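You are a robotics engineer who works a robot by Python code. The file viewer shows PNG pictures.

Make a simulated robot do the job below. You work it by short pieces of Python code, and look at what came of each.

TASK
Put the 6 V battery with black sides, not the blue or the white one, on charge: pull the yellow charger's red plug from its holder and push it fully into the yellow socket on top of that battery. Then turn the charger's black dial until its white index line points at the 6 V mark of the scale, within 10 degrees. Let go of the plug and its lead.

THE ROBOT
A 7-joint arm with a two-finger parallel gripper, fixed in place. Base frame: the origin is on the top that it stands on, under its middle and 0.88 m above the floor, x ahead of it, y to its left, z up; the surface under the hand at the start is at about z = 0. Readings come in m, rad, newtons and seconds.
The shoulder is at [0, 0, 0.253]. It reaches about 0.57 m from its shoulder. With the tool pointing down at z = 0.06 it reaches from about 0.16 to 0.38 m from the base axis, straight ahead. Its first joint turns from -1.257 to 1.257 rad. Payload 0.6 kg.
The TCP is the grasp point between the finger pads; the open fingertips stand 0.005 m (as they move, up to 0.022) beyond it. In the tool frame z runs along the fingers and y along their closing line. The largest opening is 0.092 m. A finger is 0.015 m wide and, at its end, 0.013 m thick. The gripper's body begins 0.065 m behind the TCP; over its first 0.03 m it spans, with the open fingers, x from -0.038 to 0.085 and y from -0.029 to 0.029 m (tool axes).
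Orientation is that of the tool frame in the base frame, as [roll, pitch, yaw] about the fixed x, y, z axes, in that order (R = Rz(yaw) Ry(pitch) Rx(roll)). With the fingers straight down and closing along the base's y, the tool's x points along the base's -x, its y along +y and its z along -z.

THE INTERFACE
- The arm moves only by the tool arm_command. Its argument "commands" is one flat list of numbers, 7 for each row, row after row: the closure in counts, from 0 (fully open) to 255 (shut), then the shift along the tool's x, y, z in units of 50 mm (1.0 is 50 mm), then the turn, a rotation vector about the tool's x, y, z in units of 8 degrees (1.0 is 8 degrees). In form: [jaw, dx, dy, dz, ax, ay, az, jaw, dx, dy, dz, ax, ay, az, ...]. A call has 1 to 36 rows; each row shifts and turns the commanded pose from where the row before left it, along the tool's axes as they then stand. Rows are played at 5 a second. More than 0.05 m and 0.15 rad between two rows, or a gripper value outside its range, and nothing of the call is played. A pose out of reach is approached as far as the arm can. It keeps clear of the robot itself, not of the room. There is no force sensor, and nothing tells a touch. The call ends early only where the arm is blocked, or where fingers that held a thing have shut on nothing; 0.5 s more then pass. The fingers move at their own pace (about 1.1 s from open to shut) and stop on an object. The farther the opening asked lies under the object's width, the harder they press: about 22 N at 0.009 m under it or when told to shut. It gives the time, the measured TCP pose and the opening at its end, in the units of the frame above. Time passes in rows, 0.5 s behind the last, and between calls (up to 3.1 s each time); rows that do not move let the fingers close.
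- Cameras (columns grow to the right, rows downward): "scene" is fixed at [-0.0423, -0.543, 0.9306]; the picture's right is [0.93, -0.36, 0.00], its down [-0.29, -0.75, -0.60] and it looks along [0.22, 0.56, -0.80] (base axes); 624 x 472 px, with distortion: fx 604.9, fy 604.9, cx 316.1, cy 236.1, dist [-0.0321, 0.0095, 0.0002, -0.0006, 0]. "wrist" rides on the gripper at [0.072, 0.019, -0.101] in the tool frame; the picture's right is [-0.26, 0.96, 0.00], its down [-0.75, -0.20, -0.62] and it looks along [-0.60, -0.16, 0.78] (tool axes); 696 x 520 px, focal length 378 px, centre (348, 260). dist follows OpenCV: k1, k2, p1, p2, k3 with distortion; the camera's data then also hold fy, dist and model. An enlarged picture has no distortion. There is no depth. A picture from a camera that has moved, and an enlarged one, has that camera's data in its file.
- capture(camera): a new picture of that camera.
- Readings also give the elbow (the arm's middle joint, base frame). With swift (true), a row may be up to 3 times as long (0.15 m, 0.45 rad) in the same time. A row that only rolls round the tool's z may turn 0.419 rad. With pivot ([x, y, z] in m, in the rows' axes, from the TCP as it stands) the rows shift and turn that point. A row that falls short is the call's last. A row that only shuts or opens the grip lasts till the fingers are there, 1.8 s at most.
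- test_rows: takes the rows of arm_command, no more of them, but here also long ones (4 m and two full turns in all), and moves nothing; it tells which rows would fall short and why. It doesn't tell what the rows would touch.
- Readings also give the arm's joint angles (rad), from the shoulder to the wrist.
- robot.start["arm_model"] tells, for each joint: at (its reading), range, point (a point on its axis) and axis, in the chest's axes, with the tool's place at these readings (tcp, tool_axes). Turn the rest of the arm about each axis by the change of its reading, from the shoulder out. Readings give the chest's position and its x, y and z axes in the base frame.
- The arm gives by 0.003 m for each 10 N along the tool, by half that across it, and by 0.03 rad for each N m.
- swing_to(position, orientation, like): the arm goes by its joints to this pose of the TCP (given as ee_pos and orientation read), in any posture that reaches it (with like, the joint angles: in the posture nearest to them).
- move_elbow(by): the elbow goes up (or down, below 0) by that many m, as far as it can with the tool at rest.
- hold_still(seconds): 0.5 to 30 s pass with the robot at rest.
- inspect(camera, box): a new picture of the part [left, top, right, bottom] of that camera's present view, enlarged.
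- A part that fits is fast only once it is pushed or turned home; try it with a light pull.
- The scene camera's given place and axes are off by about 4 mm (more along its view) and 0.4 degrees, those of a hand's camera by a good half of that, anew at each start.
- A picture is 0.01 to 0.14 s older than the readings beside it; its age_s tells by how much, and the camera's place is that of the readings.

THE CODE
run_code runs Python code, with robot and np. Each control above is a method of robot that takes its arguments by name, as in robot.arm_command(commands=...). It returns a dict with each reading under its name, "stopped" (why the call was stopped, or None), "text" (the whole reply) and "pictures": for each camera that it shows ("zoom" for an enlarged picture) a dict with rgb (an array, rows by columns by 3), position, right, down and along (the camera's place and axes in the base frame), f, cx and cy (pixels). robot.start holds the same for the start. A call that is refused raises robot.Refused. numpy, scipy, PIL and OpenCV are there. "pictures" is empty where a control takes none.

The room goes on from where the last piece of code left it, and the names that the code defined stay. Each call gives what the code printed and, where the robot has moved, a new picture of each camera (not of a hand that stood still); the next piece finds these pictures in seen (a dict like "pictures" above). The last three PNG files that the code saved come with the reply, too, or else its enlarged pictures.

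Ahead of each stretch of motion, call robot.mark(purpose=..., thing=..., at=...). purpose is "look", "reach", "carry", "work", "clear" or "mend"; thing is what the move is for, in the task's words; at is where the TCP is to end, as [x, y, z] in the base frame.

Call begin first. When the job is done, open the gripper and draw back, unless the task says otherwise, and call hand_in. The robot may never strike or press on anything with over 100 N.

Request:
begin()

```text
The code runs in /workdir/runs/start0.
time: 0.0
ee_pos: [0.1935, 0.0617, 0.3109]
orientation: [-3.14, 0.001, -3.14]
grip_width: 0.0919
joint angles: [-0.291, -0.017, 0.019, 1.435, 0.002, 1.726, 0.309]
elbow: [0.0184, 0.0057, 0.4421]
chest position: [-0.0002, -0.0007, 0.2536]
chest axes: [[1.0, -0.0002, 0.0], [0.0002, 1.0, 0.0], [0.0, 0.0, 1.0]]
at 0 s; pictures: scene, wrist
```

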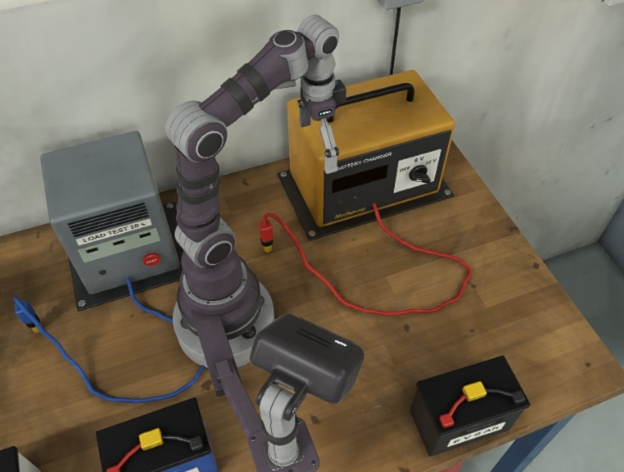

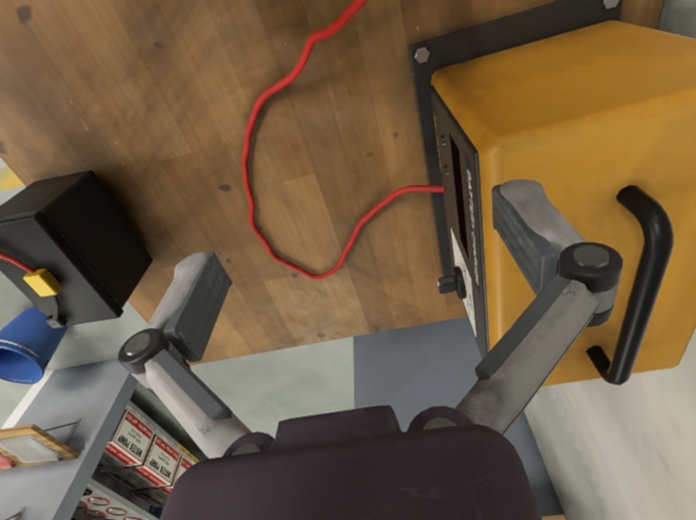

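```python
print(robot.start.keys())
print(robot.start['arm_model'])
print(robot.start['text'])
for k,p in robot.start['pictures'].items(): print(k,{a:b for a,b in p.items() if a!='rgb'})
from PIL import Image
def zoom(cam,box,name=None):
    r=robot.inspect(camera=cam,box=box)
    p=r['pictures']['zoom']
    if name: Image.fromarray(p['rgb']).save(name)
    return p
z1=zoom('scene',[225,190,315,270],'a.png')
z2=zoom('scene',[400,345,540,465],'b.png')
z3=zoom('scene',[375,130,465,210],'c.png')
print({a:b for a,b in z1.items() if a!='rgb'}, z1['rgb'].shape)
```

```text
dict_keys(['stopped', 'text', 'time', 'ee_pos', 'orientation', 'grip_width', 'joint angles', 'elbow', 'chest position', 'chest axes', 'pictures', 'arm_model'])
{'at': [-0.29182, -0.01815, 0.01868, 1.43431, 0.00227, 1.72543, 0.30823], 'range': [[-1.20428, 1.20428], [-1.46608, 2.05949], [-2.56563, 2.56563], [0.03491, 2.56563], [-1.46608, 1.46608], [-2.00713, 2.00713], [-3.00197, 3.00197]], 'point': [[0.0, 0.0, -0.103], [0.0, 0.0, 0.0], [-0.001, -0.0003, 0.057], [0.0182, 0.0059, 0.1904], [0.1493, 0.048, 0.2348], [0.1937, 0.0621, 0.242], [0.1937, 0.0621, 0.184]], 'axis': [[0.0, 0.0, -1.0], [-0.2878, 0.9577, 0.0], [-0.0174, -0.0052, 0.9998], [-0.3056, 0.9522, -0.0003], [0.1468, 0.0468, -0.9881], [-0.3034, 0.9529, 0.0], [0.0, 0.0, -1.0]], 'slides': [False, False, False, False, False, False, False], 'tcp': [0.1937, 0.0621, 0.058], 'tool_axes': [[-1.0, 0.0, 0.0], [0.0, 1.0, 0.0], [0.0, 0.0, -1.0]]}
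time: 0.0
ee_pos: [0.1935, 0.0617, 0.3109]
orientation: [-3.14, 0.001, -3.14]
grip_width: 0.0919
joint angles: [-0.291, -0.017, 0.019, 1.435, 0.002, 1.726, 0.309]
elbow: [0.0184, 0.0057, 0.4421]
chest position: [-0.0002, -0.0007, 0.2536]
chest axes: [[1.0, -0.0002, 0.0], [0.0002, 1.0, 0.0], [0.0, 0.0, 1.0]]
scene {'position': array([-0.0423, -0.543 ,  0.9306]), 'right': array([ 0.9336, -0.3583,  0.    ]), 'down': array([-0.2863, -0.746 , -0.6012]), 'along': array([ 0.2154,  0.5613, -0.7991]), 'f': 604.9, 'cx': 316.1, 'cy': 236.1, 'fy': 604.9, 'dist': array([-0.0321,  0.0095,  0.0002, -0.0006,  0.    ]), 'model': 'radial', 'age_s': 0.038}
wrist {'position': array([0.1238, 0.0825, 0.4122]), 'right': array([2.633e-01, 9.647e-01, 7.000e-04]), 'down': array([ 0.7529, -0.206 ,  0.6251]), 'along': array([ 0.6032, -0.164 , -0.7805]), 'f': 377.6, 'cx': 348.0, 'cy': 260.0, 'age_s': 0.038}
{'position': array([-0.0423, -0.543 ,  0.9306]), 'right': array([ 0.9336, -0.3583,  0.    ]), 'down': array([-0.2863, -0.746 , -0.6012]), 'along': array([ 0.2154,  0.5613, -0.7991]), 'f': 3559.0, 'cx': 583.2, 'cy': 271.5, 'age_s': 0.038} (471, 624, 3)
at 0 s; pictures: a.png, b.png, c.png
```

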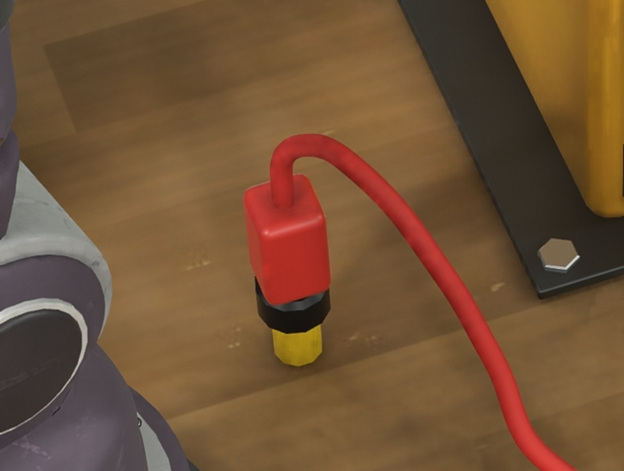

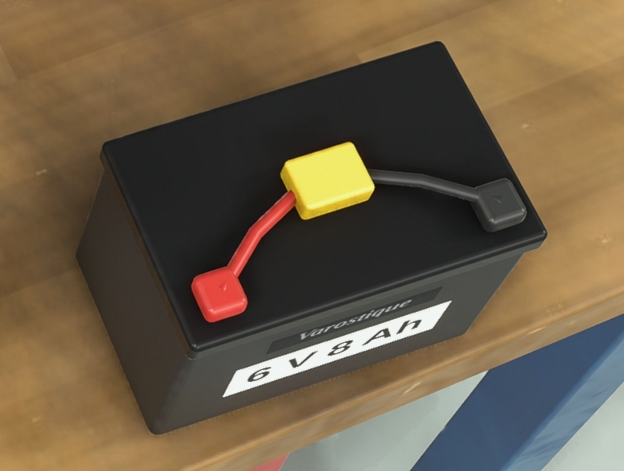

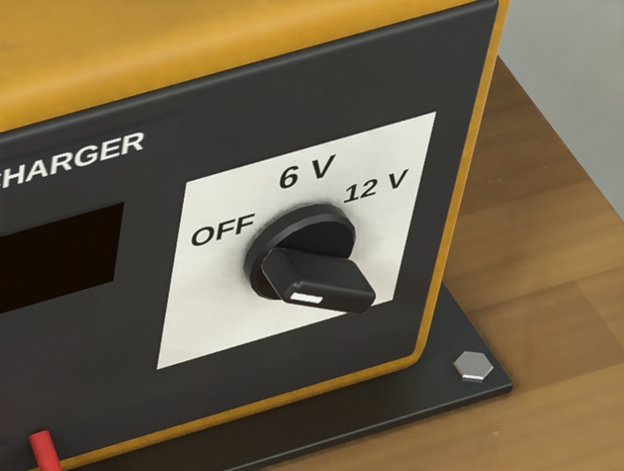

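```python
z4=zoom('scene',[455,375,495,407],'a.png')
z5=zoom('wrist',[0,230,110,330],'b.png')
z6=zoom('scene',[0,280,80,350],'c.png')
```

```text
at 0 s; pictures: a.png, b.png, c.png
```

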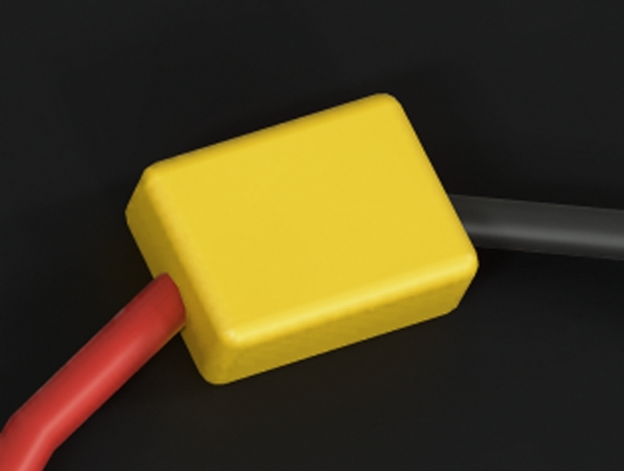

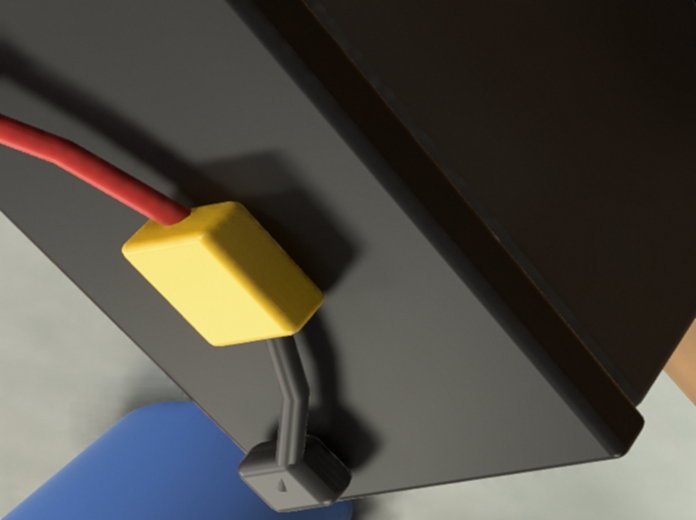

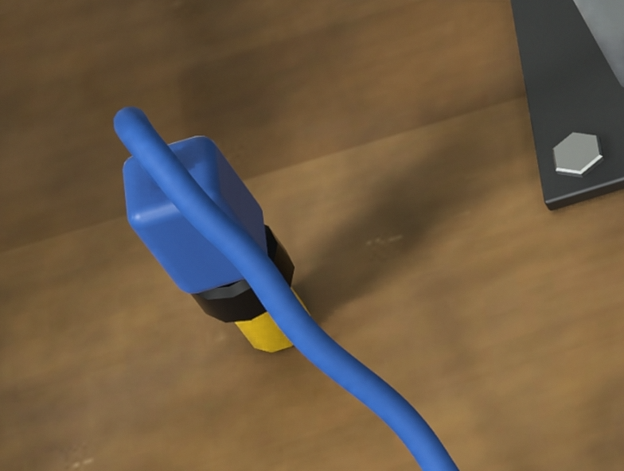

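```python
z7=zoom('wrist',[410,220,520,340],'a.png')
z8=zoom('scene',[90,390,220,472],'b.png')
z9=zoom('scene',[245,205,290,260],'c.png')
```

```text
at 0 s; pictures: a.png, b.png, c.png
```

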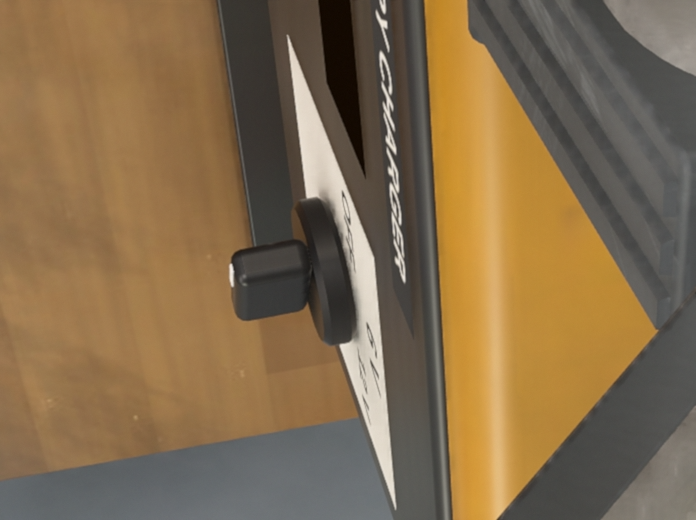

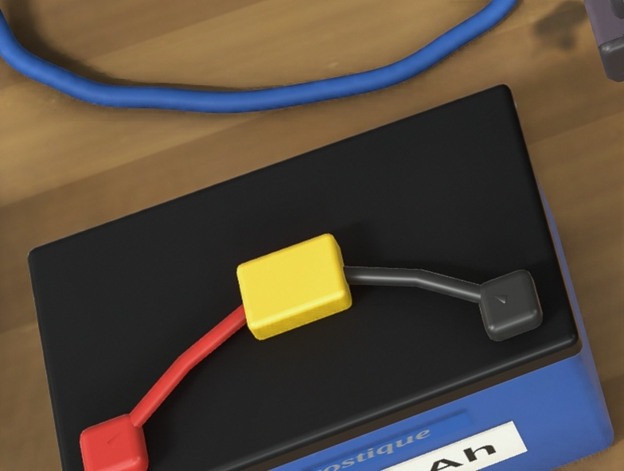

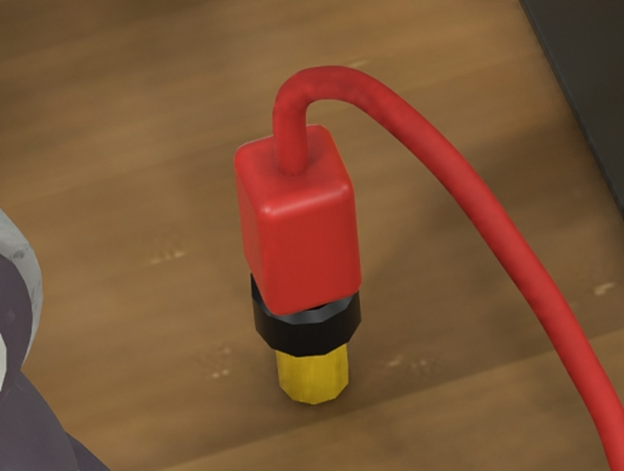

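```python
from scipy.spatial.transform import Rotation as Rot
import cv2
np.set_printoptions(precision=4,suppress=True)
def ray(p,u,v):
    if 'dist' in p:
        K=np.array([[p['f'],0,p['cx']],[0,p['fy'],p['cy']],[0,0,1]])
        x,y=cv2.undistortPoints(np.array([[[u,v]]],float),K,np.array(p['dist']))[0,0]
    else:
        x,y=(u-p['cx'])/p['f'],(v-p['cy'])/p['f']
    d=p['along']+x*p['right']+y*p['down']
    return np.array(p['position']),d/np.linalg.norm(d)
def onz(p,u,v,z):
    o,d=ray(p,u,v); return o+d*(z-o[2])/d[2]
def onplane(p,u,v,p0,n):
    o,d=ray(p,u,v); return o+d*np.dot(np.array(p0)-o,n)/np.dot(d,n)
def tri(*obs):
    A=np.zeros((3,3));b=np.zeros(3);rs=[]
    for p,u,v in obs:
        o,d=ray(p,u,v);M=np.eye(3)-np.outer(d,d);A+=M;b+=M@o;rs.append((o,M))
    X=np.linalg.solve(A,b)
    return X,[round(float(np.linalg.norm(M@(X-o))),4) for o,M in rs]
def proj(p,X):
    X=np.array(X)-p['position'];x=X@p['right']/(X@p['along']);y=X@p['down']/(X@p['along'])
    return np.array([p['cx']+p['f']*x,p['cy']+p['f']*y])
print('plug base',onz(z9,313,378,0))
b=onz(z9,313,378,0)
for z in np.arange(0,0.13,0.01): print(round(z,2),proj(z9,[b[0],b[1],z]))
# socket top corners
print(tri((z4,145,168),(z5,205,236)))
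print(tri((z4,395,95),(z5,293,336)))
print(tri((z4,478,258),(z5,218,346)))
print(tri((z4,228,343),(z5,122,250)))
print('battery corner',tri((z2,441,42),(z5,621,456)))
print('dial white',tri((z3,305,298),(z7,232,275)))
print('plate', tri((z3,187,182),(z7,372,252)), tri((z3,436,112),(z7,396,510)), tri((z3,158,369),(z7,288,36)))
```

```text
plug base [0.1117 0.1148 0.    ]
0.0 [312.9278 378.0929]
0.01 [310.0119 351.5157]
0.02 [307.0547 324.5626]
0.03 [304.0554 297.2256]
0.04 [301.013  269.4964]
0.05 [297.9267 241.3666]
0.06 [294.7955 212.8273]
0.07 [291.6183 183.8696]
0.08 [288.3943 154.4842]
0.09 [285.1222 124.6616]
0.1 [281.8012  94.3919]
0.11 [278.4299  63.665 ]
0.12 [275.0074  32.4705]
(array([ 0.2836, -0.2948,  0.114 ]), [0.0049, 0.0049])
(array([ 0.3104, -0.2968,  0.1147]), [0.0052, 0.0052])
(array([ 0.3092, -0.3145,  0.1144]), [0.0049, 0.0049])
(array([ 0.2822, -0.3134,  0.1141]), [0.0049, 0.0049])
battery corner (array([ 0.3697, -0.2686,  0.1016]), [0.0058, 0.0058])
dial white (array([0.4148, 0.1014, 0.0981]), [0.0086, 0.0086])
plate (array([0.3817, 0.1297, 0.135 ]), [0.0079, 0.0079]) (array([0.4662, 0.1275, 0.1393]), [0.0089, 0.0089]) (array([0.3843, 0.1307, 0.044 ]), [0.0085, 0.0085])
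at 0 s; pictures: none, as the robot has not moved
```

```python
from PIL import ImageDraw
def draw(p,pts,name,r=3):
    im=Image.fromarray(p['rgb']).copy();d=ImageDraw.Draw(im)
    for X in pts:
        u,v=proj(p,X); d.ellipse([u-r,v-r,u+r,v+r],outline=(0,255,0))
    im.save(name)
T=np.array(robot.start['ee_pos'])
za=zoom('scene',[270,85,380,185])
draw(za,[T,T+[0,0.046,-0.005],T+[0,-0.046,-0.005],T+[0,-0.059,-0.005],T+[0,0,0.065],robot.start['pictures']['wrist']['position']],'a.png')
zb=zoom('scene',[150,220,310,380])
draw(zb,[[0,0,0],[0,0,0.05],[0,0,0.1],[0,0,0.15],[0,0,0.253]]+[[0.088*np.cos(a),0.088*np.sin(a),0] for a in np.arange(0,6.28,0.2)],'b.png')
zc=zoom('scene',[270,60,480,250],'c.png')
```

```text
at 0 s; pictures: a.png, b.png, c.png
```

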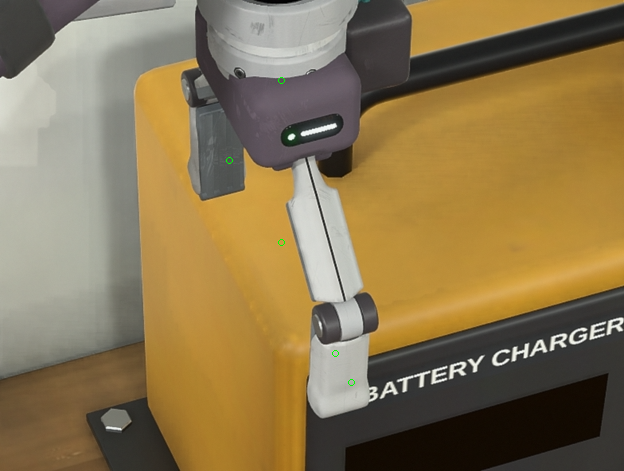

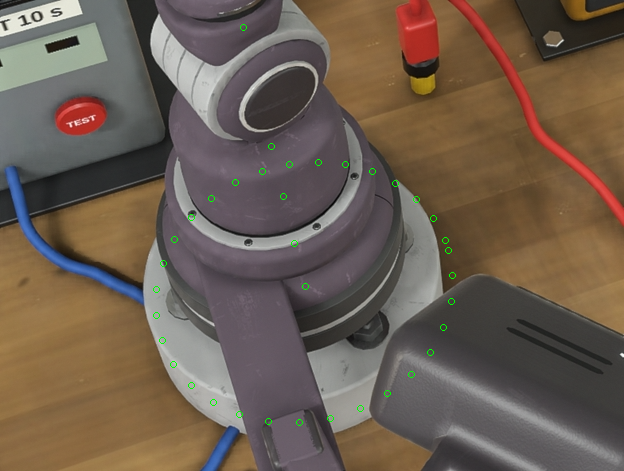

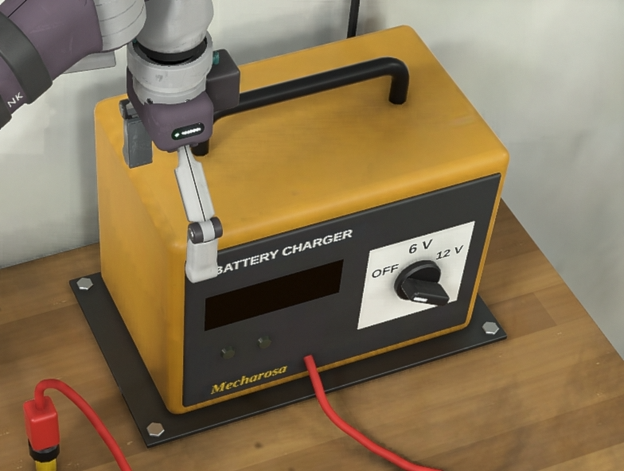

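```python
w1=zoom('wrist',[150,230,270,370],'a.png')
w2=zoom('wrist',[470,165,590,305],'b.png')
w3=zoom('wrist',[380,20,490,110],'c.png')
```

```text
at 0 s; pictures: a.png, b.png, c.png
```

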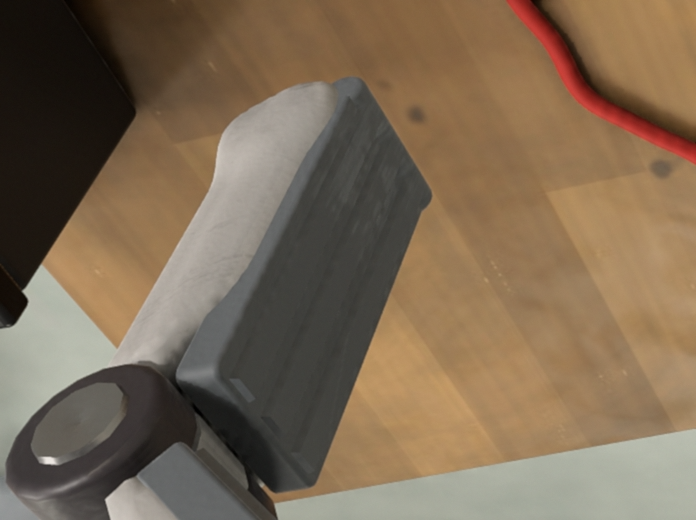

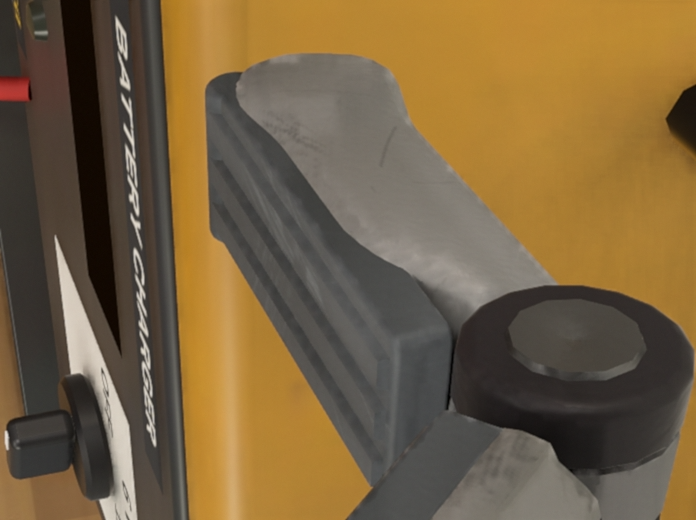

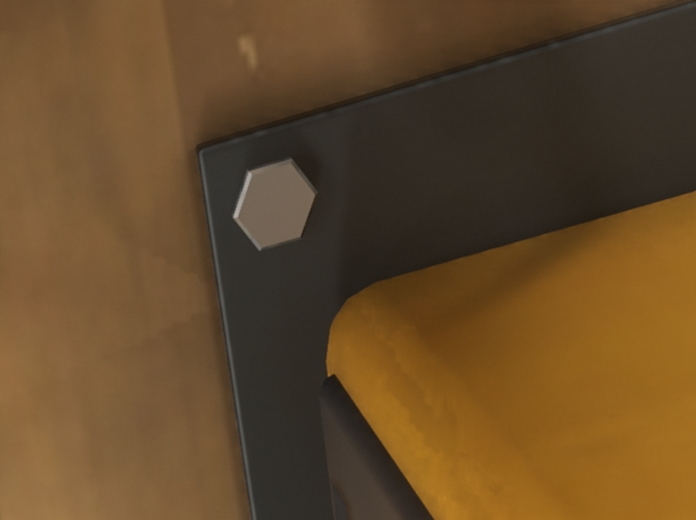

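```python
w4=zoom('wrist',[120,20,440,350],'a.png')
s4=zoom('scene',[300,190,560,385],'b.png')
s5=zoom('scene',[295,105,360,180],'c.png')
```

```text
at 0 s; pictures: a.png, b.png, c.png
```

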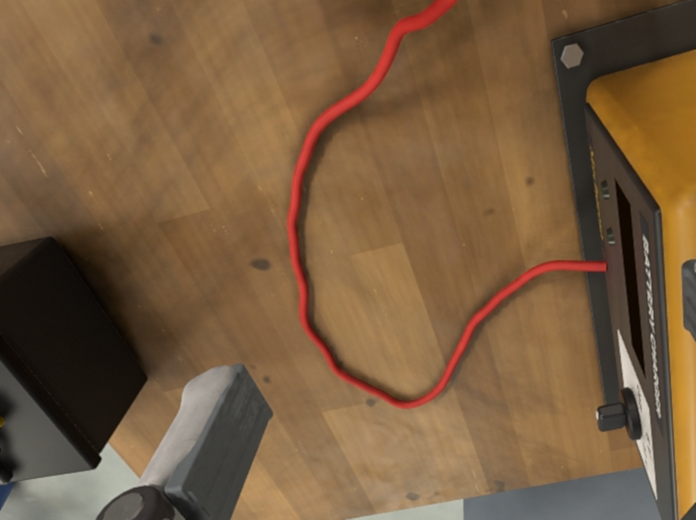

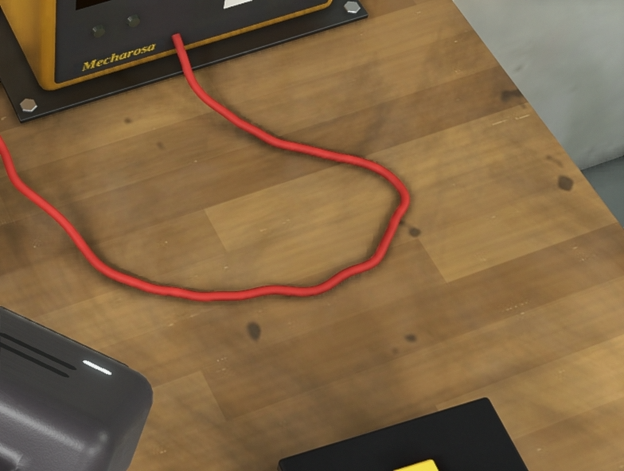

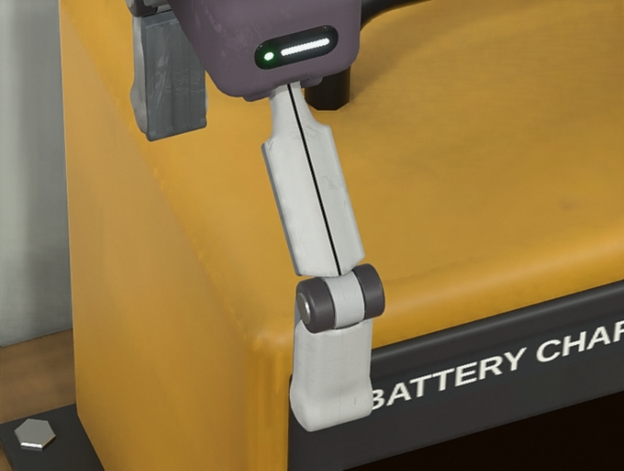

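```python
from scipy.optimize import least_squares
def poseof(r): return np.array(r['ee_pos'],float),Rot.from_euler('xyz',r['orientation']).as_matrix()
P0,R0=poseof(robot.start)
def iswrist(p): return np.linalg.norm(np.array(p['position'])-[-0.0423,-0.543,0.9306])>0.01
def corr(p,e):
    B=np.array([p['right'],p['down'],p['along']]).T
    U,_,Vt=np.linalg.svd(B);B=U@Vt
    q=dict(p);q['position']=np.array(p['position'])+B@e[:3]
    B2=B@Rot.from_rotvec(e[3:6]).as_matrix()
    q['right'],q['down'],q['along']=B2.T
    return q
E={'s':np.zeros(6),'w':np.zeros(6)}
def C(p): return corr(p,E['w'] if iswrist(p) else E['s'])
feat={
 'K1':([(w4,260,264),(s4,253.5,330.5)],0),
 'K2':([(w1,416,114),(s4,410.5,338.5)],0),
 'K3':([(w1,660,169),(s4,414.5,232)],0),
 'K4':([(w4,413,496),(s4,565.5,183.5)],0),
 'K5':([(w4,529.5,181),(s4,128,121)],0),
 'pl':([(w4,401,243),(s4,206,209)],0),
 'bolt':([(w3,275,204),(z1,558,253)],None),
 'L1':([(z3,187,182),(z7,372,252)],None),
 'L2':([(z3,436,112),(z7,396,510)],None),
 'L3':([(z3,158,369),(z7,288,36)],None),
 'white':([(z3,305,298),(z7,232,275)],None),
 'S1':([(z4,145,168),(z5,205,236)],None),
 'S2':([(z4,392,97),(z5,293,334)],None),
 'S3':([(z4,476,258),(z5,218,345)],None),
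 'S4':([(z4,228,340),(z5,123,250)],None),
}
known=[(w1,395,138,P0+R0@[0,-0.046,0.005],0.001),(w2,209,160,P0+R0@[0,0.046,0.005],0.001),(s5,177,134,P0+R0@[0,0.046,0.005],0.001)]
def bundle():
    names=list(feat)
    X0=np.concatenate([tri(*[(C(p),u,v) for p,u,v in feat[n][0]])[0] for n in names])
    def res(x):
        es,ew,zt=x[:6],x[6:12],x[12];out=[es[:3]/[.004,.004,.006],es[3:]/0.007,ew[:3]/.0022,ew[3:]/0.004,[zt/0.001]]
        cache={}
        def cc(p):
            if id(p) not in cache: cache[id(p)]=corr(p,ew if iswrist(p) else es)
            return cache[id(p)]
        def r(p,u,v,X,s):
            q=cc(p);dist=(X-q['position'])@q['along']
            return (proj(q,X)-[u,v])/np.hypot(1.2,s*q['f']/dist)
        for i,n in enumerate(names):
            X=x[13+3*i:16+3*i]
            for p,u,v in feat[n][0]: out.append(r(p,u,v,X,0.0005))
            if feat[n][1] is not None: out.append([(X[2]-zt-feat[n][1])/0.0002])
        for p,u,v,X,s in known: out.append(r(p,u,v,X,s))
        return np.concatenate(out)
    s=least_squares(res,np.concatenate([E['s'],E['w'],[0],X0]),x_scale=0.001)
    E['s'],E['w']=s.x[:6],s.x[6:12]
    print('cost',s.cost,'n',len(s.fun),'E',E,'zt',s.x[12],'max',np.abs(s.fun).max())
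    cov=np.linalg.inv(s.jac.T@s.jac);sd=np.sqrt(np.diag(cov))
    pts={n:s.x[13+3*i:16+3*i] for i,n in enumerate(names)}
    for i,n in enumerate(names): print(n,pts[n],sd[13+3*i:16+3*i])
    return pts
for k in known: print(proj(k[0],k[3]),k[1:3])
pts=bundle()
for k in known: print(proj(C(k[0]),k[3]),k[1:3])
b=onz(C(z9),313,378,0);print('plug',b)
for z in np.arange(0,0.12,0.01): print(round(z,2),proj(C(z9),[b[0],b[1],z]))
print(z9['f']/((b-z9['position'])@z9['along'])/1000,'px/mm')
```

```text
[384.5132 110.3281] (395, 138)
[165.7646 129.4919] (209, 160)
[186.0292  88.5838] (177, 134)
cost 5.337462064187368 n 85 E {'s': array([-0.0005, -0.0016, -0.0008,  0.0096,  0.0029,  0.0004]), 'w': array([-0.002 , -0.0023,  0.002 ,  0.0018, -0.0009, -0.0017])} zt 1.4113594884214619e-05 max 1.3745493328232532
K1 [ 0.2912 -0.1197  0.    ] [0.0017 0.0017 0.001 ]
K2 [ 0.3953 -0.1662  0.    ] [0.0019 0.0018 0.001 ]
K3 [ 0.4447 -0.0874  0.    ] [0.002  0.0017 0.001 ]
K4 [ 0.5784 -0.0898  0.    ] [0.0026 0.002  0.001 ]
K5 [0.2818 0.0904 0.    ] [0.0015 0.0014 0.001 ]
pl [ 0.3035 -0.0106  0.    ] [0.0016 0.0015 0.001 ]
bolt [0.2103 0.1297 0.0072] [0.0013 0.0013 0.0022]
L1 [0.3806 0.1303 0.1416] [0.0016 0.0012 0.0016]
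L2 [0.4677 0.1299 0.1425] [0.0019 0.0013 0.0015]
L3 [0.3808 0.1298 0.0559] [0.0017 0.0013 0.0019]
white [0.4133 0.1024 0.1053] [0.0017 0.0013 0.0016]
S1 [ 0.2833 -0.2887  0.1189] [0.0017 0.0019 0.0013]
S2 [ 0.3097 -0.291   0.1191] [0.0017 0.0019 0.0013]
S3 [ 0.3087 -0.3085  0.1189] [0.0018 0.002  0.0013]
S4 [ 0.2821 -0.3071  0.1189] [0.0017 0.002  0.0013]
[399.3714 136.2722] (395, 138)
[199.1964 156.4602] (209, 160)
[176.8191 133.5537] (177, 134)
plug [0.1193 0.1287 0.    ]
0.0 [313. 378.]
0.01 [310.2242 351.2993]
0.02 [307.4098 324.2269]
0.03 [304.5559 296.7752]
0.04 [301.6618 268.936 ]
0.05 [298.7265 240.7011]
0.06 [295.7492 212.0621]
0.07 [292.729  183.0101]
0.08 [289.6649 153.5361]
0.09 [286.556 123.631]
0.1 [283.4012  93.2851]
0.11 [280.1996  62.4887]
4.482316595891974 px/mm
at 0 s; pictures: none, as the robot has not moved
```

```python
for uv in [(234,148),(324,123),(354,187),(259,214),(292,168)]: print(onz(C(z9),*uv,0.074))
S0=robot.start['pictures']['scene']
print('table back',onz(C(S0),230,172,0),onz(C(S0),20,230,0))
print('cable',[onz(C(S0),*uv,0.003) for uv in [(305,262),(325,282),(345,304)]])
print('bat',[onz(C(z2),*uv,0.106) for uv in [(103,143),(441,42),(547,233),(193,350)]])
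AM=robot.start['arm_model'];CH=np.array([0,0,0.253])
def fk(q,allp=False):
    Rm=np.eye(3);t=np.zeros(3);ps=[]
    for i in range(7):
        a=np.array(AM['axis'][i]);a=a/np.linalg.norm(a);p=np.array(AM['point'][i])
        ps.append(Rm@p+t+CH)
        Ri=Rot.from_rotvec(a*(q[i]-AM['at'][i])).as_matrix()
        t=t+Rm@(p-Ri@p);Rm=Rm@Ri
    P=Rm@np.array(AM['tcp'])+t+CH;Rr=Rm@np.array(AM['tool_axes']).T
    return (P,Rr,ps) if allp else (P,Rr)
LO,HI=np.array(AM['range']).T
def ik(P,Rr,q0,w=1e-3):
    def f(q):
        p,r=fk(q);return np.concatenate([p-P,0.2*Rot.from_matrix(r@Rr.T).as_rotvec(),w*(q-q0)])
    s=least_squares(f,np.clip(q0,LO+1e-4,HI-1e-4),bounds=(LO,HI))
    return s.x,np.linalg.norm(s.fun[:6])
def Rz(d): return Rot.from_euler('z',d,degrees=True).as_matrix()
def Rgrasp(beta,yaw=0):
    b=np.radians(beta);z=np.array([0,-np.sin(b),-np.cos(b)]);x=np.array([0,np.cos(b),-np.sin(b)])
    return Rz(yaw)@np.array([x,np.cross(z,x),z]).T
def rows_from(P,Rr,poses):
    out=[]
    for p,r,j in poses:
        d=Rr.T@(np.array(p)-P)/0.05;a=np.degrees(Rot.from_matrix(Rr.T@r).as_rotvec())/8
        out+=[float(j),*map(float,d),*map(float,a)];P,Rr=np.array(p),r
    return out
def slerp(Ra,Rb,s): return Ra@Rot.from_rotvec(s*Rot.from_matrix(Ra.T@Rb).as_rotvec()).as_matrix()
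def ease(n,k=0.5):
    s=np.arange(1,n+1)/n; return (1-k)*s+k*(3*s**2-2*s**3)
def bez(ps,s):
    ps=[np.array(p,float) for p in ps]
    while len(ps)>1: ps=[(1-s)*a+s*b for a,b in zip(ps[:-1],ps[1:])]
    return ps[0]
def seg(ps,Ra,Rb,ja,jb,n,k=0.5): return [(bez(ps,s),slerp(Ra,Rb,s),round(ja+(jb-ja)*s)) for s in ease(n,k)]
q0=np.array(robot.start['joint angles'])
for beta in (28,32,36):
    print(beta,ik(np.array([0.119,0.132,0.066]),Rgrasp(beta),q0+[0,0,0,0,0,0,2]))
    for z in (0.15,0.20): print('  ',ik(np.array([0.296,-0.296,z]),Rgrasp(beta,-4.5),q0+[1,0,0,0,0,0,1]))
Rg=Rgrasp(32)
Ppre=np.array([0.119,0.132,0.066])-0.065*Rg[:,2]
path=seg([P0,[0.13,0.16,0.21],Ppre],R0,Rg,0,110,16)
print(robot.test_rows(commands=rows_from(P0,R0,path+[([0.119,0.132,0.066],Rg,110),([0.119,0.132,0.13],Rg,110),([0.22,0.0,0.2],Rg,110),([0.296,-0.296,0.2],Rgrasp(32,-4.5),110),([0.296,-0.296,0.145],Rgrasp(32,-4.5),110)]))['text'])
```

```text
[0.1099 0.1391 0.074 ]
[0.1299 0.1387 0.074 ]
[0.1303 0.1199 0.074 ]
[0.1093 0.1202 0.074 ]
[0.1197 0.1295 0.074 ]
table back [0.1087 0.3496 0.    ] [-0.3214  0.348   0.    ]
cable [array([0.1748, 0.0729, 0.003 ]), array([0.1933, 0.0179, 0.003 ]), array([ 0.2094, -0.0384,  0.003 ])]
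bat [array([ 0.2282, -0.2534,  0.106 ]), array([ 0.3691, -0.2632,  0.106 ]), array([ 0.3643, -0.3434,  0.106 ]), array([ 0.2225, -0.335 ,  0.106 ])]
28 (array([-1.0629,  0.7088,  0.1059,  1.9443,  0.4247,  0.9043,  2.4488]), np.float64(1.0341109393614611e-05))
   (array([ 0.4521,  1.1008, -0.4677,  0.6852,  0.0003,  1.1353,  1.0286]), np.float64(2.5337903260907217e-05))
   (array([ 0.5511,  1.1657, -0.4376,  0.2546, -0.0093,  1.4644,  0.9845]), np.float64(0.0011908702932524194))
32 (array([-1.1288,  0.7686,  0.0531,  1.868 ,  0.4473,  0.9847,  2.4327]), np.float64(9.354672072479824e-06))
   (array([ 0.3725,  1.0684, -0.516 ,  0.8142,  0.0739,  1.0329,  1.0069]), np.float64(1.5036273689805192e-05))
   (array([ 0.4279,  1.0425, -0.5553,  0.5751, -0.0384,  1.2696,  1.0363]), np.float64(3.6590253311836635e-05))
36 (array([-1.1956,  0.832 , -0.009 ,  1.7904,  0.4576,  1.0672,  2.4169]), np.float64(8.774371135999259e-06))
   (array([ 0.3037,  1.0546, -0.5477,  0.9093,  0.1527,  0.9464,  0.9877]), np.float64(1.1252469661654769e-05))
   (array([ 0.3273,  1.0003, -0.6268,  0.7422,  0.0394,  1.149 ,  1.0038]), np.float64(1.676615018464521e-05))
would fall short: row 11, 12, 13, 14, 15, 16, 17, 18, 19, 20, 21 (row 11: joint 1 at its end (1 is at the shoulder); short by 0.007 m and 0.052 rad; another posture of the arm reaches the last pose)
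at 0 s; pictures: scene, wrist
```

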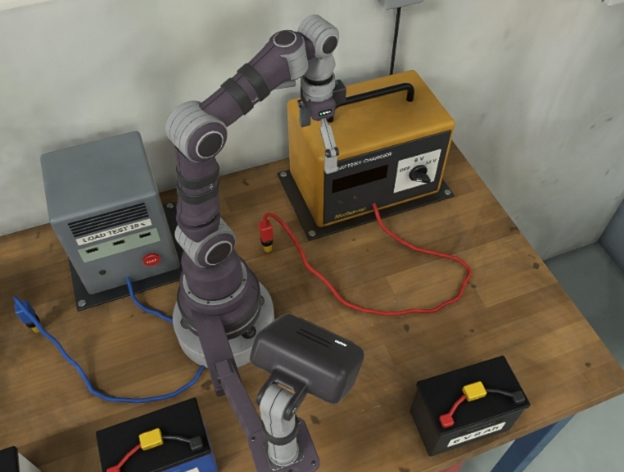

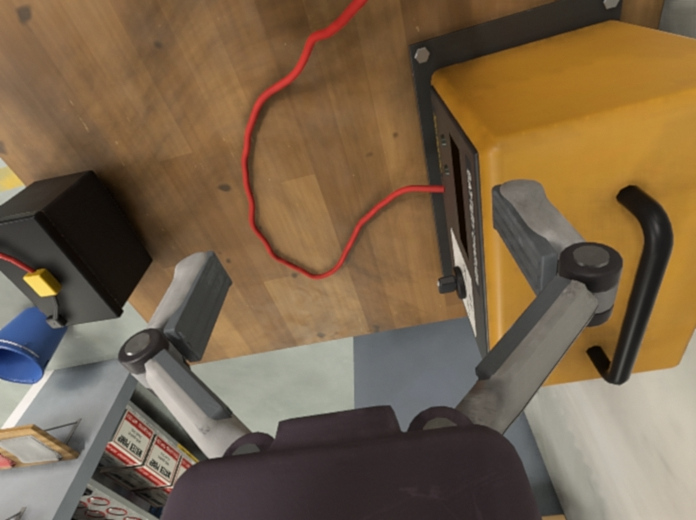

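```python
def Rx(d): return Rot.from_euler('x',d,degrees=True).as_matrix()
def Ry(d): return Rot.from_euler('y',d,degrees=True).as_matrix()
BETA=30
Rg=Rgrasp(BETA)
Pg=np.array([0.1195,0.132,0.066])
Ppre=Pg+[0,0.02,0.06]
path=[(bez([P0,[0.135,0.15,0.22],Ppre],s),Rx(-BETA*s)@Rz(-90*s)@slerp(R0,Ry(180),s),round(110*s)) for s in ease(16)]
print(np.abs(path[-1][1]-Rg).max())
for yaw in (-4.5,40):
  print(robot.test_rows(commands=rows_from(P0,R0,path+[(Pg,Rg,110),(Pg+[0,0,0.06],Rg,110),([0.18,0.0,0.2],Rg,110),([0.296,-0.296,0.195],Rgrasp(BETA,yaw),110),([0.296,-0.296,0.145],Rgrasp(BETA,yaw),110)]))['text'])
q=q0
for p,r,j in path:
    q,e=ik(p,r,q);print(q,p)
rr=np.array(rows_from(P0,R0,path)).reshape(-1,7);print(np.linalg.norm(rr[:,1:4],axis=1).max(),np.radians(np.linalg.norm(rr[:,4:],axis=1).max()*8))
```

```text
2.2214776111055545e-16
would fall short: row 6, 7, 8, 9, 10, 11, 12, 13, 14, 15, 16, 17, 18, 19, 20, 21 (row 6: joint 1, 5 at its end (1 is at the shoulder); short by 0.015 m and 0.105 rad; another posture of the arm reaches the last pose)
would fall short: row 6, 7, 8, 9, 10, 11, 12, 13, 14, 15, 16, 17, 18, 19, 20, 21 (row 6: joint 1, 5 at its end (1 is at the shoulder); short by 0.015 m and 0.105 rad; another posture of the arm reaches the last pose)
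[-0.2551 -0.0318  0.0725  1.4857 -0.1434  1.6947  0.5263] [0.1892 0.0681 0.3042]
[-0.1598 -0.0277  0.1698  1.5258 -0.4195  1.6653  0.8781] [0.184  0.0759 0.2956]
[-0.308   0.0426  0.0055  1.502  -0.9686  1.6574  1.4995] [0.178  0.0847 0.2854]
[-0.4925  0.1344 -0.1564  1.4587 -1.3873  1.6531  2.043 ] [0.1715 0.094  0.2738]
[-1.2043  0.21   -0.9389  1.4912 -1.4661  1.5404  2.1645] [0.1648 0.1034 0.2612]
[-1.2043  0.2701 -0.8811  1.4841 -1.4661  1.5359  2.3412] [0.1582 0.1124 0.2477]
[-1.2043  0.3367 -0.8237  1.4706 -1.4661  1.5311  2.5233] [0.1518 0.1209 0.2336]
[-1.2043  0.4083 -0.7685  1.4509 -1.4661  1.5265  2.707 ] [0.1457 0.1284 0.2192]
[-1.2043  0.4833 -0.7171  1.4256 -1.4661  1.5228  2.8882] [0.1402 0.1349 0.2048]
[-1.2043  0.5543 -0.6847  1.4075 -1.4271  1.5113  3.002 ] [0.1354 0.1403 0.1906]
[-1.2043  0.5966 -0.6206  1.4177 -1.2451  1.5193  3.002 ] [0.1311 0.1445 0.1769]
[-1.2043  0.6411 -0.5656  1.4229 -1.0772  1.52    3.002 ] [0.1276 0.1476 0.1641]
[-1.2043  0.6843 -0.5187  1.4261 -0.9255  1.5153  3.002 ] [0.1247 0.1498 0.1522]
[-1.2043  0.7233 -0.4794  1.4296 -0.7922  1.5065  3.002 ] [0.1224 0.1511 0.1418]
[-1.2043  0.7559 -0.4473  1.4345 -0.6797  1.495   3.002 ] [0.1207 0.1517 0.1329]
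[-1.2043  0.7805 -0.4222  1.4407 -0.5911  1.4828  3.002 ] [0.1195 0.152  0.126 ]
0.3523428255430963 0.12901758517460915
at 0 s; pictures: scene, wrist
```

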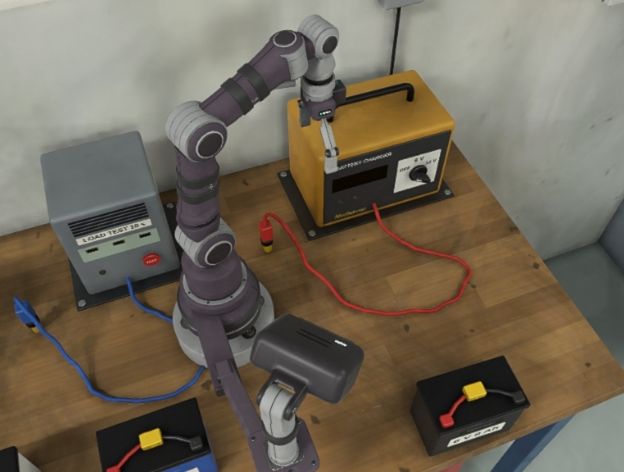

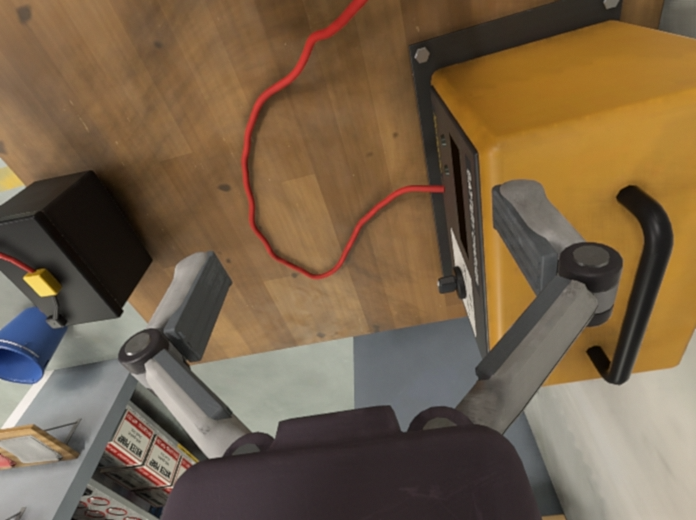

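```python
def ik2(P,Rr,q0,q3=0.0):
    def f(q):
        p,r=fk(q);return np.concatenate([p-P,0.2*Rot.from_matrix(r@Rr.T).as_rotvec(),[2e-3*(q[2]-q3)]])
    s=least_squares(f,np.clip(q0,LO+1e-4,HI-1e-4),bounds=(LO,HI))
    return s.x,np.linalg.norm(s.fun[:6])
def jpath(qs,Pa,Ra,Pb,Rb,ja,jb,n,k=0.5):
    pa,ra=fk(qs[0]);pb,rb=fk(qs[-1]);out=[]
    for s in ease(n,k):
        p,r=fk(bez(qs,s))
        out.append((p+(1-s)*(Pa-pa)+s*(Pb-pb),slerp(Ra@ra.T,Rb@rb.T,s)@r,round(ja+(jb-ja)*s)))
    return out
def steps(rows):
    rr=np.array(rows).reshape(-1,7);return len(rr),round(np.linalg.norm(rr[:,1:4],axis=1).max()*0.05,4),round(np.radians(np.linalg.norm(rr[:,4:],axis=1).max()*8),3)
qs=np.array([-1.1,0.75,0.05,1.87,0.45,0.98,2.43])
Ppre=Pg+[0,0.018,0.05]
qpre,e=ik2(Ppre,Rg,qs,0.1);print(qpre,e)
print(ik2(Pg,Rg,qs,0.1),ik2(Pg+[0,0,0.05],Rg,qs,0.1))
path=jpath([q0,qpre],P0,R0,Ppre,Rg,0,110,16)
for p,r,j in path: print(p,r[:,2],r[:,1],j)
rows=rows_from(P0,R0,path);print(steps(rows))
for yaw in (-4.5,40):
  print(robot.test_rows(commands=rows_from(P0,R0,path+[(Pg,Rg,110),(Pg+[0,0,0.05],Rg,110),([0.2,0.0,0.15],Rgrasp(BETA,yaw/2),110),([0.26,-0.17,0.19],Rgrasp(BETA,yaw),110),([0.296,-0.296,0.195],Rgrasp(BETA,yaw),110),([0.296,-0.296,0.145],Rgrasp(BETA,yaw),110)]))['text'])
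```

```text
[-1.1381  0.622   0.1     1.7753  0.6242  1.1809  2.2749] 1.8481463100768877e-08
(array([-1.0818,  0.7406,  0.1   ,  1.9035,  0.4574,  0.9428,  2.4305]), np.float64(1.4878201552913328e-10)) (array([-1.1007,  0.5534,  0.1   ,  1.8998,  0.5693,  1.1241,  2.306 ]), np.float64(2.3553835781193378e-08))
[0.1945 0.0689 0.3037] [-0.0153 -0.0038 -0.9999] [ 0.0595  0.9982 -0.0047] 4
[0.1952 0.0779 0.2944] [-0.0354 -0.0091 -0.9993] [ 0.1372  0.9904 -0.0139] 9
[0.195  0.0882 0.2831] [-0.0578 -0.0193 -0.9981] [ 0.228   0.9731 -0.032 ] 15
[0.1936 0.0994 0.2701] [-0.081  -0.0354 -0.9961] [ 0.3276  0.9429 -0.0602] 22
[0.1907 0.1107 0.2556] [-0.1031 -0.0585 -0.9929] [ 0.4311  0.897  -0.0976] 30
[0.1863 0.1216 0.2401] [-0.1223 -0.0888 -0.9885] [ 0.5334  0.834  -0.1409] 38
[0.1804 0.1315 0.2239] [-0.1366 -0.1261 -0.9826] [ 0.6302  0.7542 -0.1844] 46
[0.1732 0.1399 0.2076] [-0.1447 -0.1693 -0.9749] [ 0.718   0.6599 -0.2212] 55
[0.1651 0.1464 0.1915] [-0.1454 -0.217  -0.9653] [ 0.7946  0.5557 -0.2446] 64
[0.1566 0.151  0.1761] [-0.1384 -0.267  -0.9537] [ 0.8587  0.4474 -0.2499] 72
[0.1482 0.1537 0.1619] [-0.1239 -0.3171 -0.9402] [ 0.9099  0.3417 -0.2352] 80
[0.1403 0.1547 0.1491] [-0.1031 -0.365  -0.9253] [ 0.9483  0.2445 -0.2021] 88
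[0.1334 0.1543 0.1381] [-0.0777 -0.4086 -0.9094] [ 0.9748  0.1602 -0.1553] 95
[0.1275 0.1532 0.1288] [-0.0502 -0.4463 -0.8935] [ 0.9907  0.0912 -0.1012] 101
[0.1229 0.1516 0.1215] [-0.0233 -0.477  -0.8786] [ 0.9982  0.038  -0.0472] 106
[0.1195 0.15   0.116 ] [ 0.    -0.5   -0.866] [ 1.  0. -0.] 110
(16, np.float64(0.0199), np.float64(0.137))
every row is in reach
every row is in reach
at 0 s; pictures: scene, wrist
```

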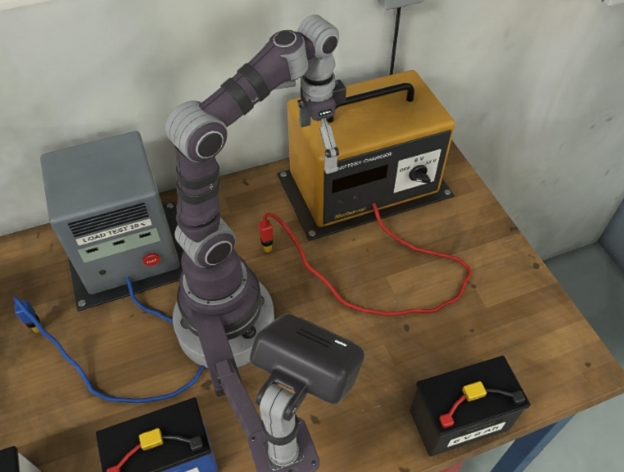

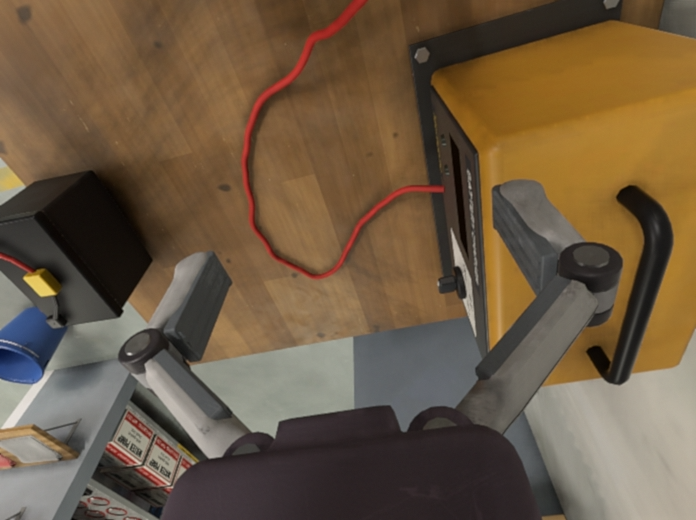

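```python
for uv in [(190,250),(500,175),(183,405),(467,320),(178,232),(508,152),(168,405)]: print(uv,onplane(C(zc),*uv,[0,0.13,0],[0,1,0]))
def handpts(w):
    L=[]
    for sy in (-1,1):
        for sx in (-1,1):
            L+=[[sx*.0075,sy*(w/2+.013),0.02],[sx*.0075,sy*(w/2),0.02],[sx*.011,sy*(w/2+.025),-0.035]]
        for x in (-0.038,0.02,0.085):
            for z in (-0.065,-0.095,-0.125): L.append([x,sy*0.035,z])
    return np.array(L)
def boxd(X,lo,hi): return np.linalg.norm(np.maximum(0,np.maximum(np.array(lo)-X,X-np.array(hi))),axis=1).min()
CHG=([0.218,0.13,0],[0.49,0.285,0.195])
def clear(path,box=CHG): return np.array([boxd(p+handpts(0.092*(1-max(j-20,0)/255))@r.T,*box) for p,r,j in path])
qm=(q0+qpre)/2;qm[0]=-1.0;qm[1]=0.2
path=jpath([q0,qm,qpre],P0,R0,Ppre,Rg,0,110,18,0.4)
for p,r,j in path: print(p,r[:,2],r[:,1],j)
print(clear(path));rows=rows_from(P0,R0,path);print(steps(rows))
print(robot.test_rows(commands=rows_from(P0,R0,path+[(Pg,Rg,110),(Pg+[0,0,0.05],Rg,110)]))['text'])
```

```text
(190, 250) [0.2367 0.13   0.1955]
(500, 175) [0.4807 0.13   0.1843]
(183, 405) [0.2336 0.13   0.0262]
(467, 320) [0.4826 0.13   0.0256]
(178, 232) [0.2277 0.13   0.2159]
(508, 152) [0.4829 0.13   0.2057]
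(168, 405) [0.2211 0.13   0.0318]
[0.1927 0.0727 0.3052] [-0.0084 -0.0017 -1.    ] [ 0.0393  0.9992 -0.002 ] 4
[0.1911 0.0851 0.2983] [-0.0196 -0.0042 -0.9998] [ 0.0894  0.996  -0.006 ] 9
[0.1884 0.0984 0.2901] [-0.032  -0.0103 -0.9994] [ 0.1486  0.9888 -0.015 ] 14
[0.1846 0.1119 0.2807] [-0.045  -0.0208 -0.9988] [ 0.216   0.9759 -0.0301] 20
[0.1796 0.1251 0.2702] [-0.0576 -0.0363 -0.9977] [ 0.2906  0.9555 -0.0516] 27
[0.1737 0.1374 0.2586] [-0.0689 -0.0572 -0.996 ] [ 0.3707  0.9254 -0.0788] 33
[0.167  0.1484 0.2461] [-0.0779 -0.0835 -0.9935] [ 0.4545  0.8839 -0.1099] 40
[0.1599 0.1575 0.2328] [-0.0839 -0.1147 -0.9898] [ 0.5395  0.8299 -0.1419] 48
[0.1528 0.1646 0.219 ] [-0.0863 -0.1504 -0.9848] [ 0.6233  0.763  -0.1712] 55
[0.146  0.1695 0.205 ] [-0.0851 -0.1896 -0.9782] [ 0.7033  0.684  -0.1938] 62
[0.1397 0.1722 0.191 ] [-0.0803 -0.2313 -0.9696] [ 0.7767  0.5951 -0.2063] 70
[0.1342 0.1728 0.1773] [-0.0723 -0.2744 -0.9589] [ 0.8414  0.4995 -0.2064] 77
[0.1296 0.1716 0.1642] [-0.0618 -0.3178 -0.9461] [ 0.8955  0.401  -0.1932] 83
[0.126  0.1687 0.152 ] [-0.0495 -0.3603 -0.9315] [ 0.9378  0.3041 -0.1675] 90
[0.1233 0.1647 0.141 ] [-0.0364 -0.4008 -0.9155] [ 0.9682  0.2126 -0.1316] 96
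[0.1214 0.16   0.1312] [-0.0233 -0.4382 -0.8986] [ 0.9875  0.13   -0.089 ] 101
[0.1202 0.1549 0.1229] [-0.0109 -0.4715 -0.8818] [ 0.9973  0.0586 -0.0437] 106
[0.1195 0.15   0.116 ] [ 0.    -0.5   -0.866] [ 1.  0. -0.] 110
[0.0914 0.0841 0.0753 0.0653 0.0542 0.0428 0.0324 0.0264 0.0282 0.0323
 0.0277 0.0249 0.028  0.0318 0.0352 0.0384 0.0413 0.0437]
(18, np.float64(0.0179), np.float64(0.123))
every row is in reach
at 0 s; pictures: scene, wrist
```

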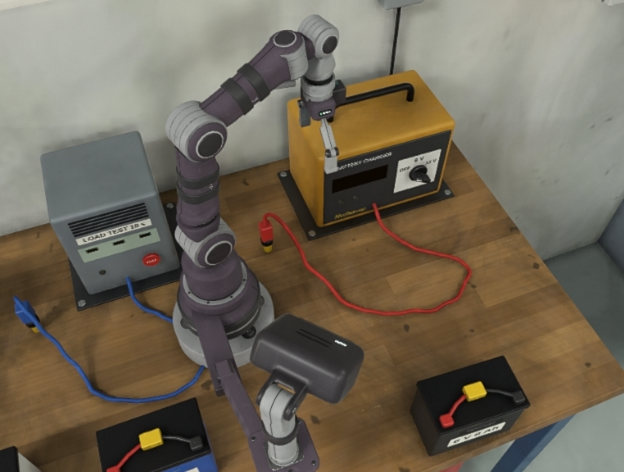

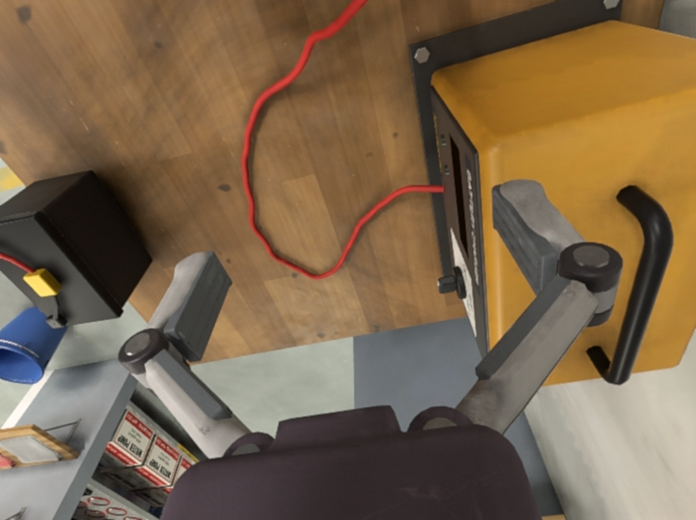

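```python
qm[1]=0.16
path=jpath([q0,qm,qpre],P0,R0,Ppre,Rg,0,110,17,0.4)
rows=rows_from(P0,R0,path);print(clear(path).min(),steps(rows))
CUR={'P':P0,'R':R0}
def go(path,test=True):
    rows=rows_from(CUR['P'],CUR['R'],path)
    if test:
        t=robot.test_rows(commands=rows)['text']
        assert 'every row' in t,t
    r=robot.arm_command(commands=rows)
    CUR['P'],CUR['R']=np.array(path[-1][0]),path[-1][1];CUR['r']=r
    p,rm=poseof(r)
    print(r['text']);print('err',p-CUR['P'],np.degrees(Rot.from_matrix(rm@CUR['R'].T).as_rotvec()),'stopped',r['stopped'])
    return r
robot.mark(purpose='reach',thing="yellow charger's red plug",at=Pg.tolist())
r=go(path)
```

```text
0.02642630889946089 (17, np.float64(0.0187), np.float64(0.129))
time: 4.0
ee_pos: [0.1207, 0.1502, 0.1173]
orientation: [-3.139, 0.524, 1.572]
grip_width: 0.0535
joint angles: [-1.051, 0.642, 0.239, 1.758, 0.782, 1.164, 2.189]
elbow: [0.0645, 0.1174, 0.3926]
joints allow a turn about the tool's z of: [1.047, -5.236]
chest position: [-0.0002, -0.0007, 0.2536]
chest axes: [[1.0, 0.0, 0.0], [0.0, 1.0, 0.0], [0.0, 0.0, 1.0]]
err [0.0012 0.0002 0.0013] [-0.0231  0.1286 -0.0053] stopped None
at 4 s; pictures: scene, wrist
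```

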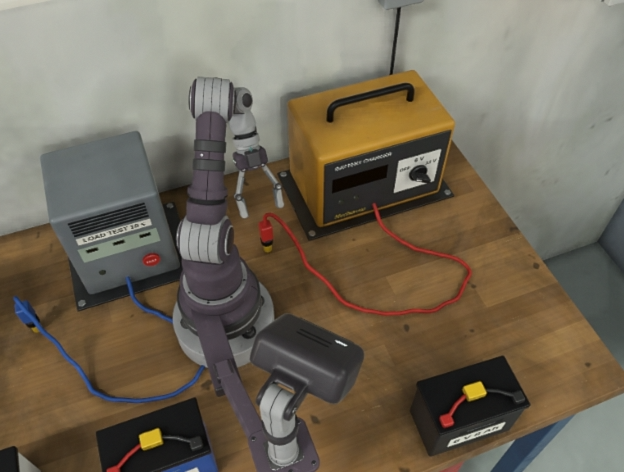

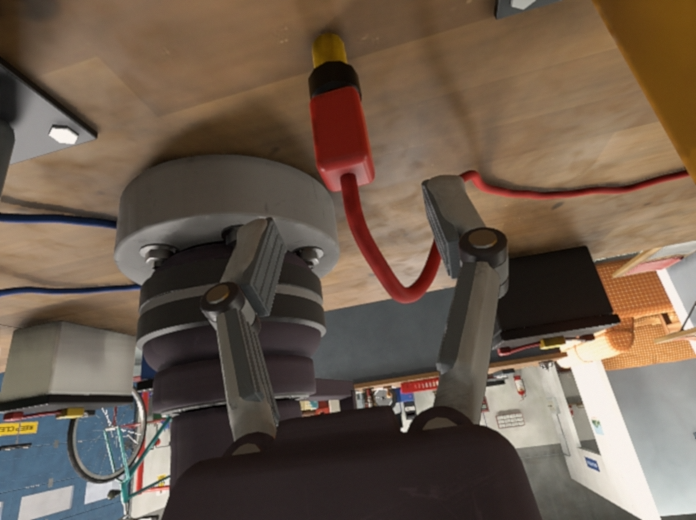

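```python
W1=seen['wrist'];r1=r
wa=zoom('wrist',[270,20,410,210],'a.png')
wb=zoom('wrist',[495,300,625,380],'b.png')
sc=zoom('scene',[220,170,320,265],'c.png')
for z in (0,0.035,0.074): print(proj(C(wa),[0.1195,0.129,z]))
```

```text
[317.3875  80.2938]
[339.7768 227.5675]
[369.0756 420.2904]
at 4 s; pictures: a.png, b.png, c.png
```

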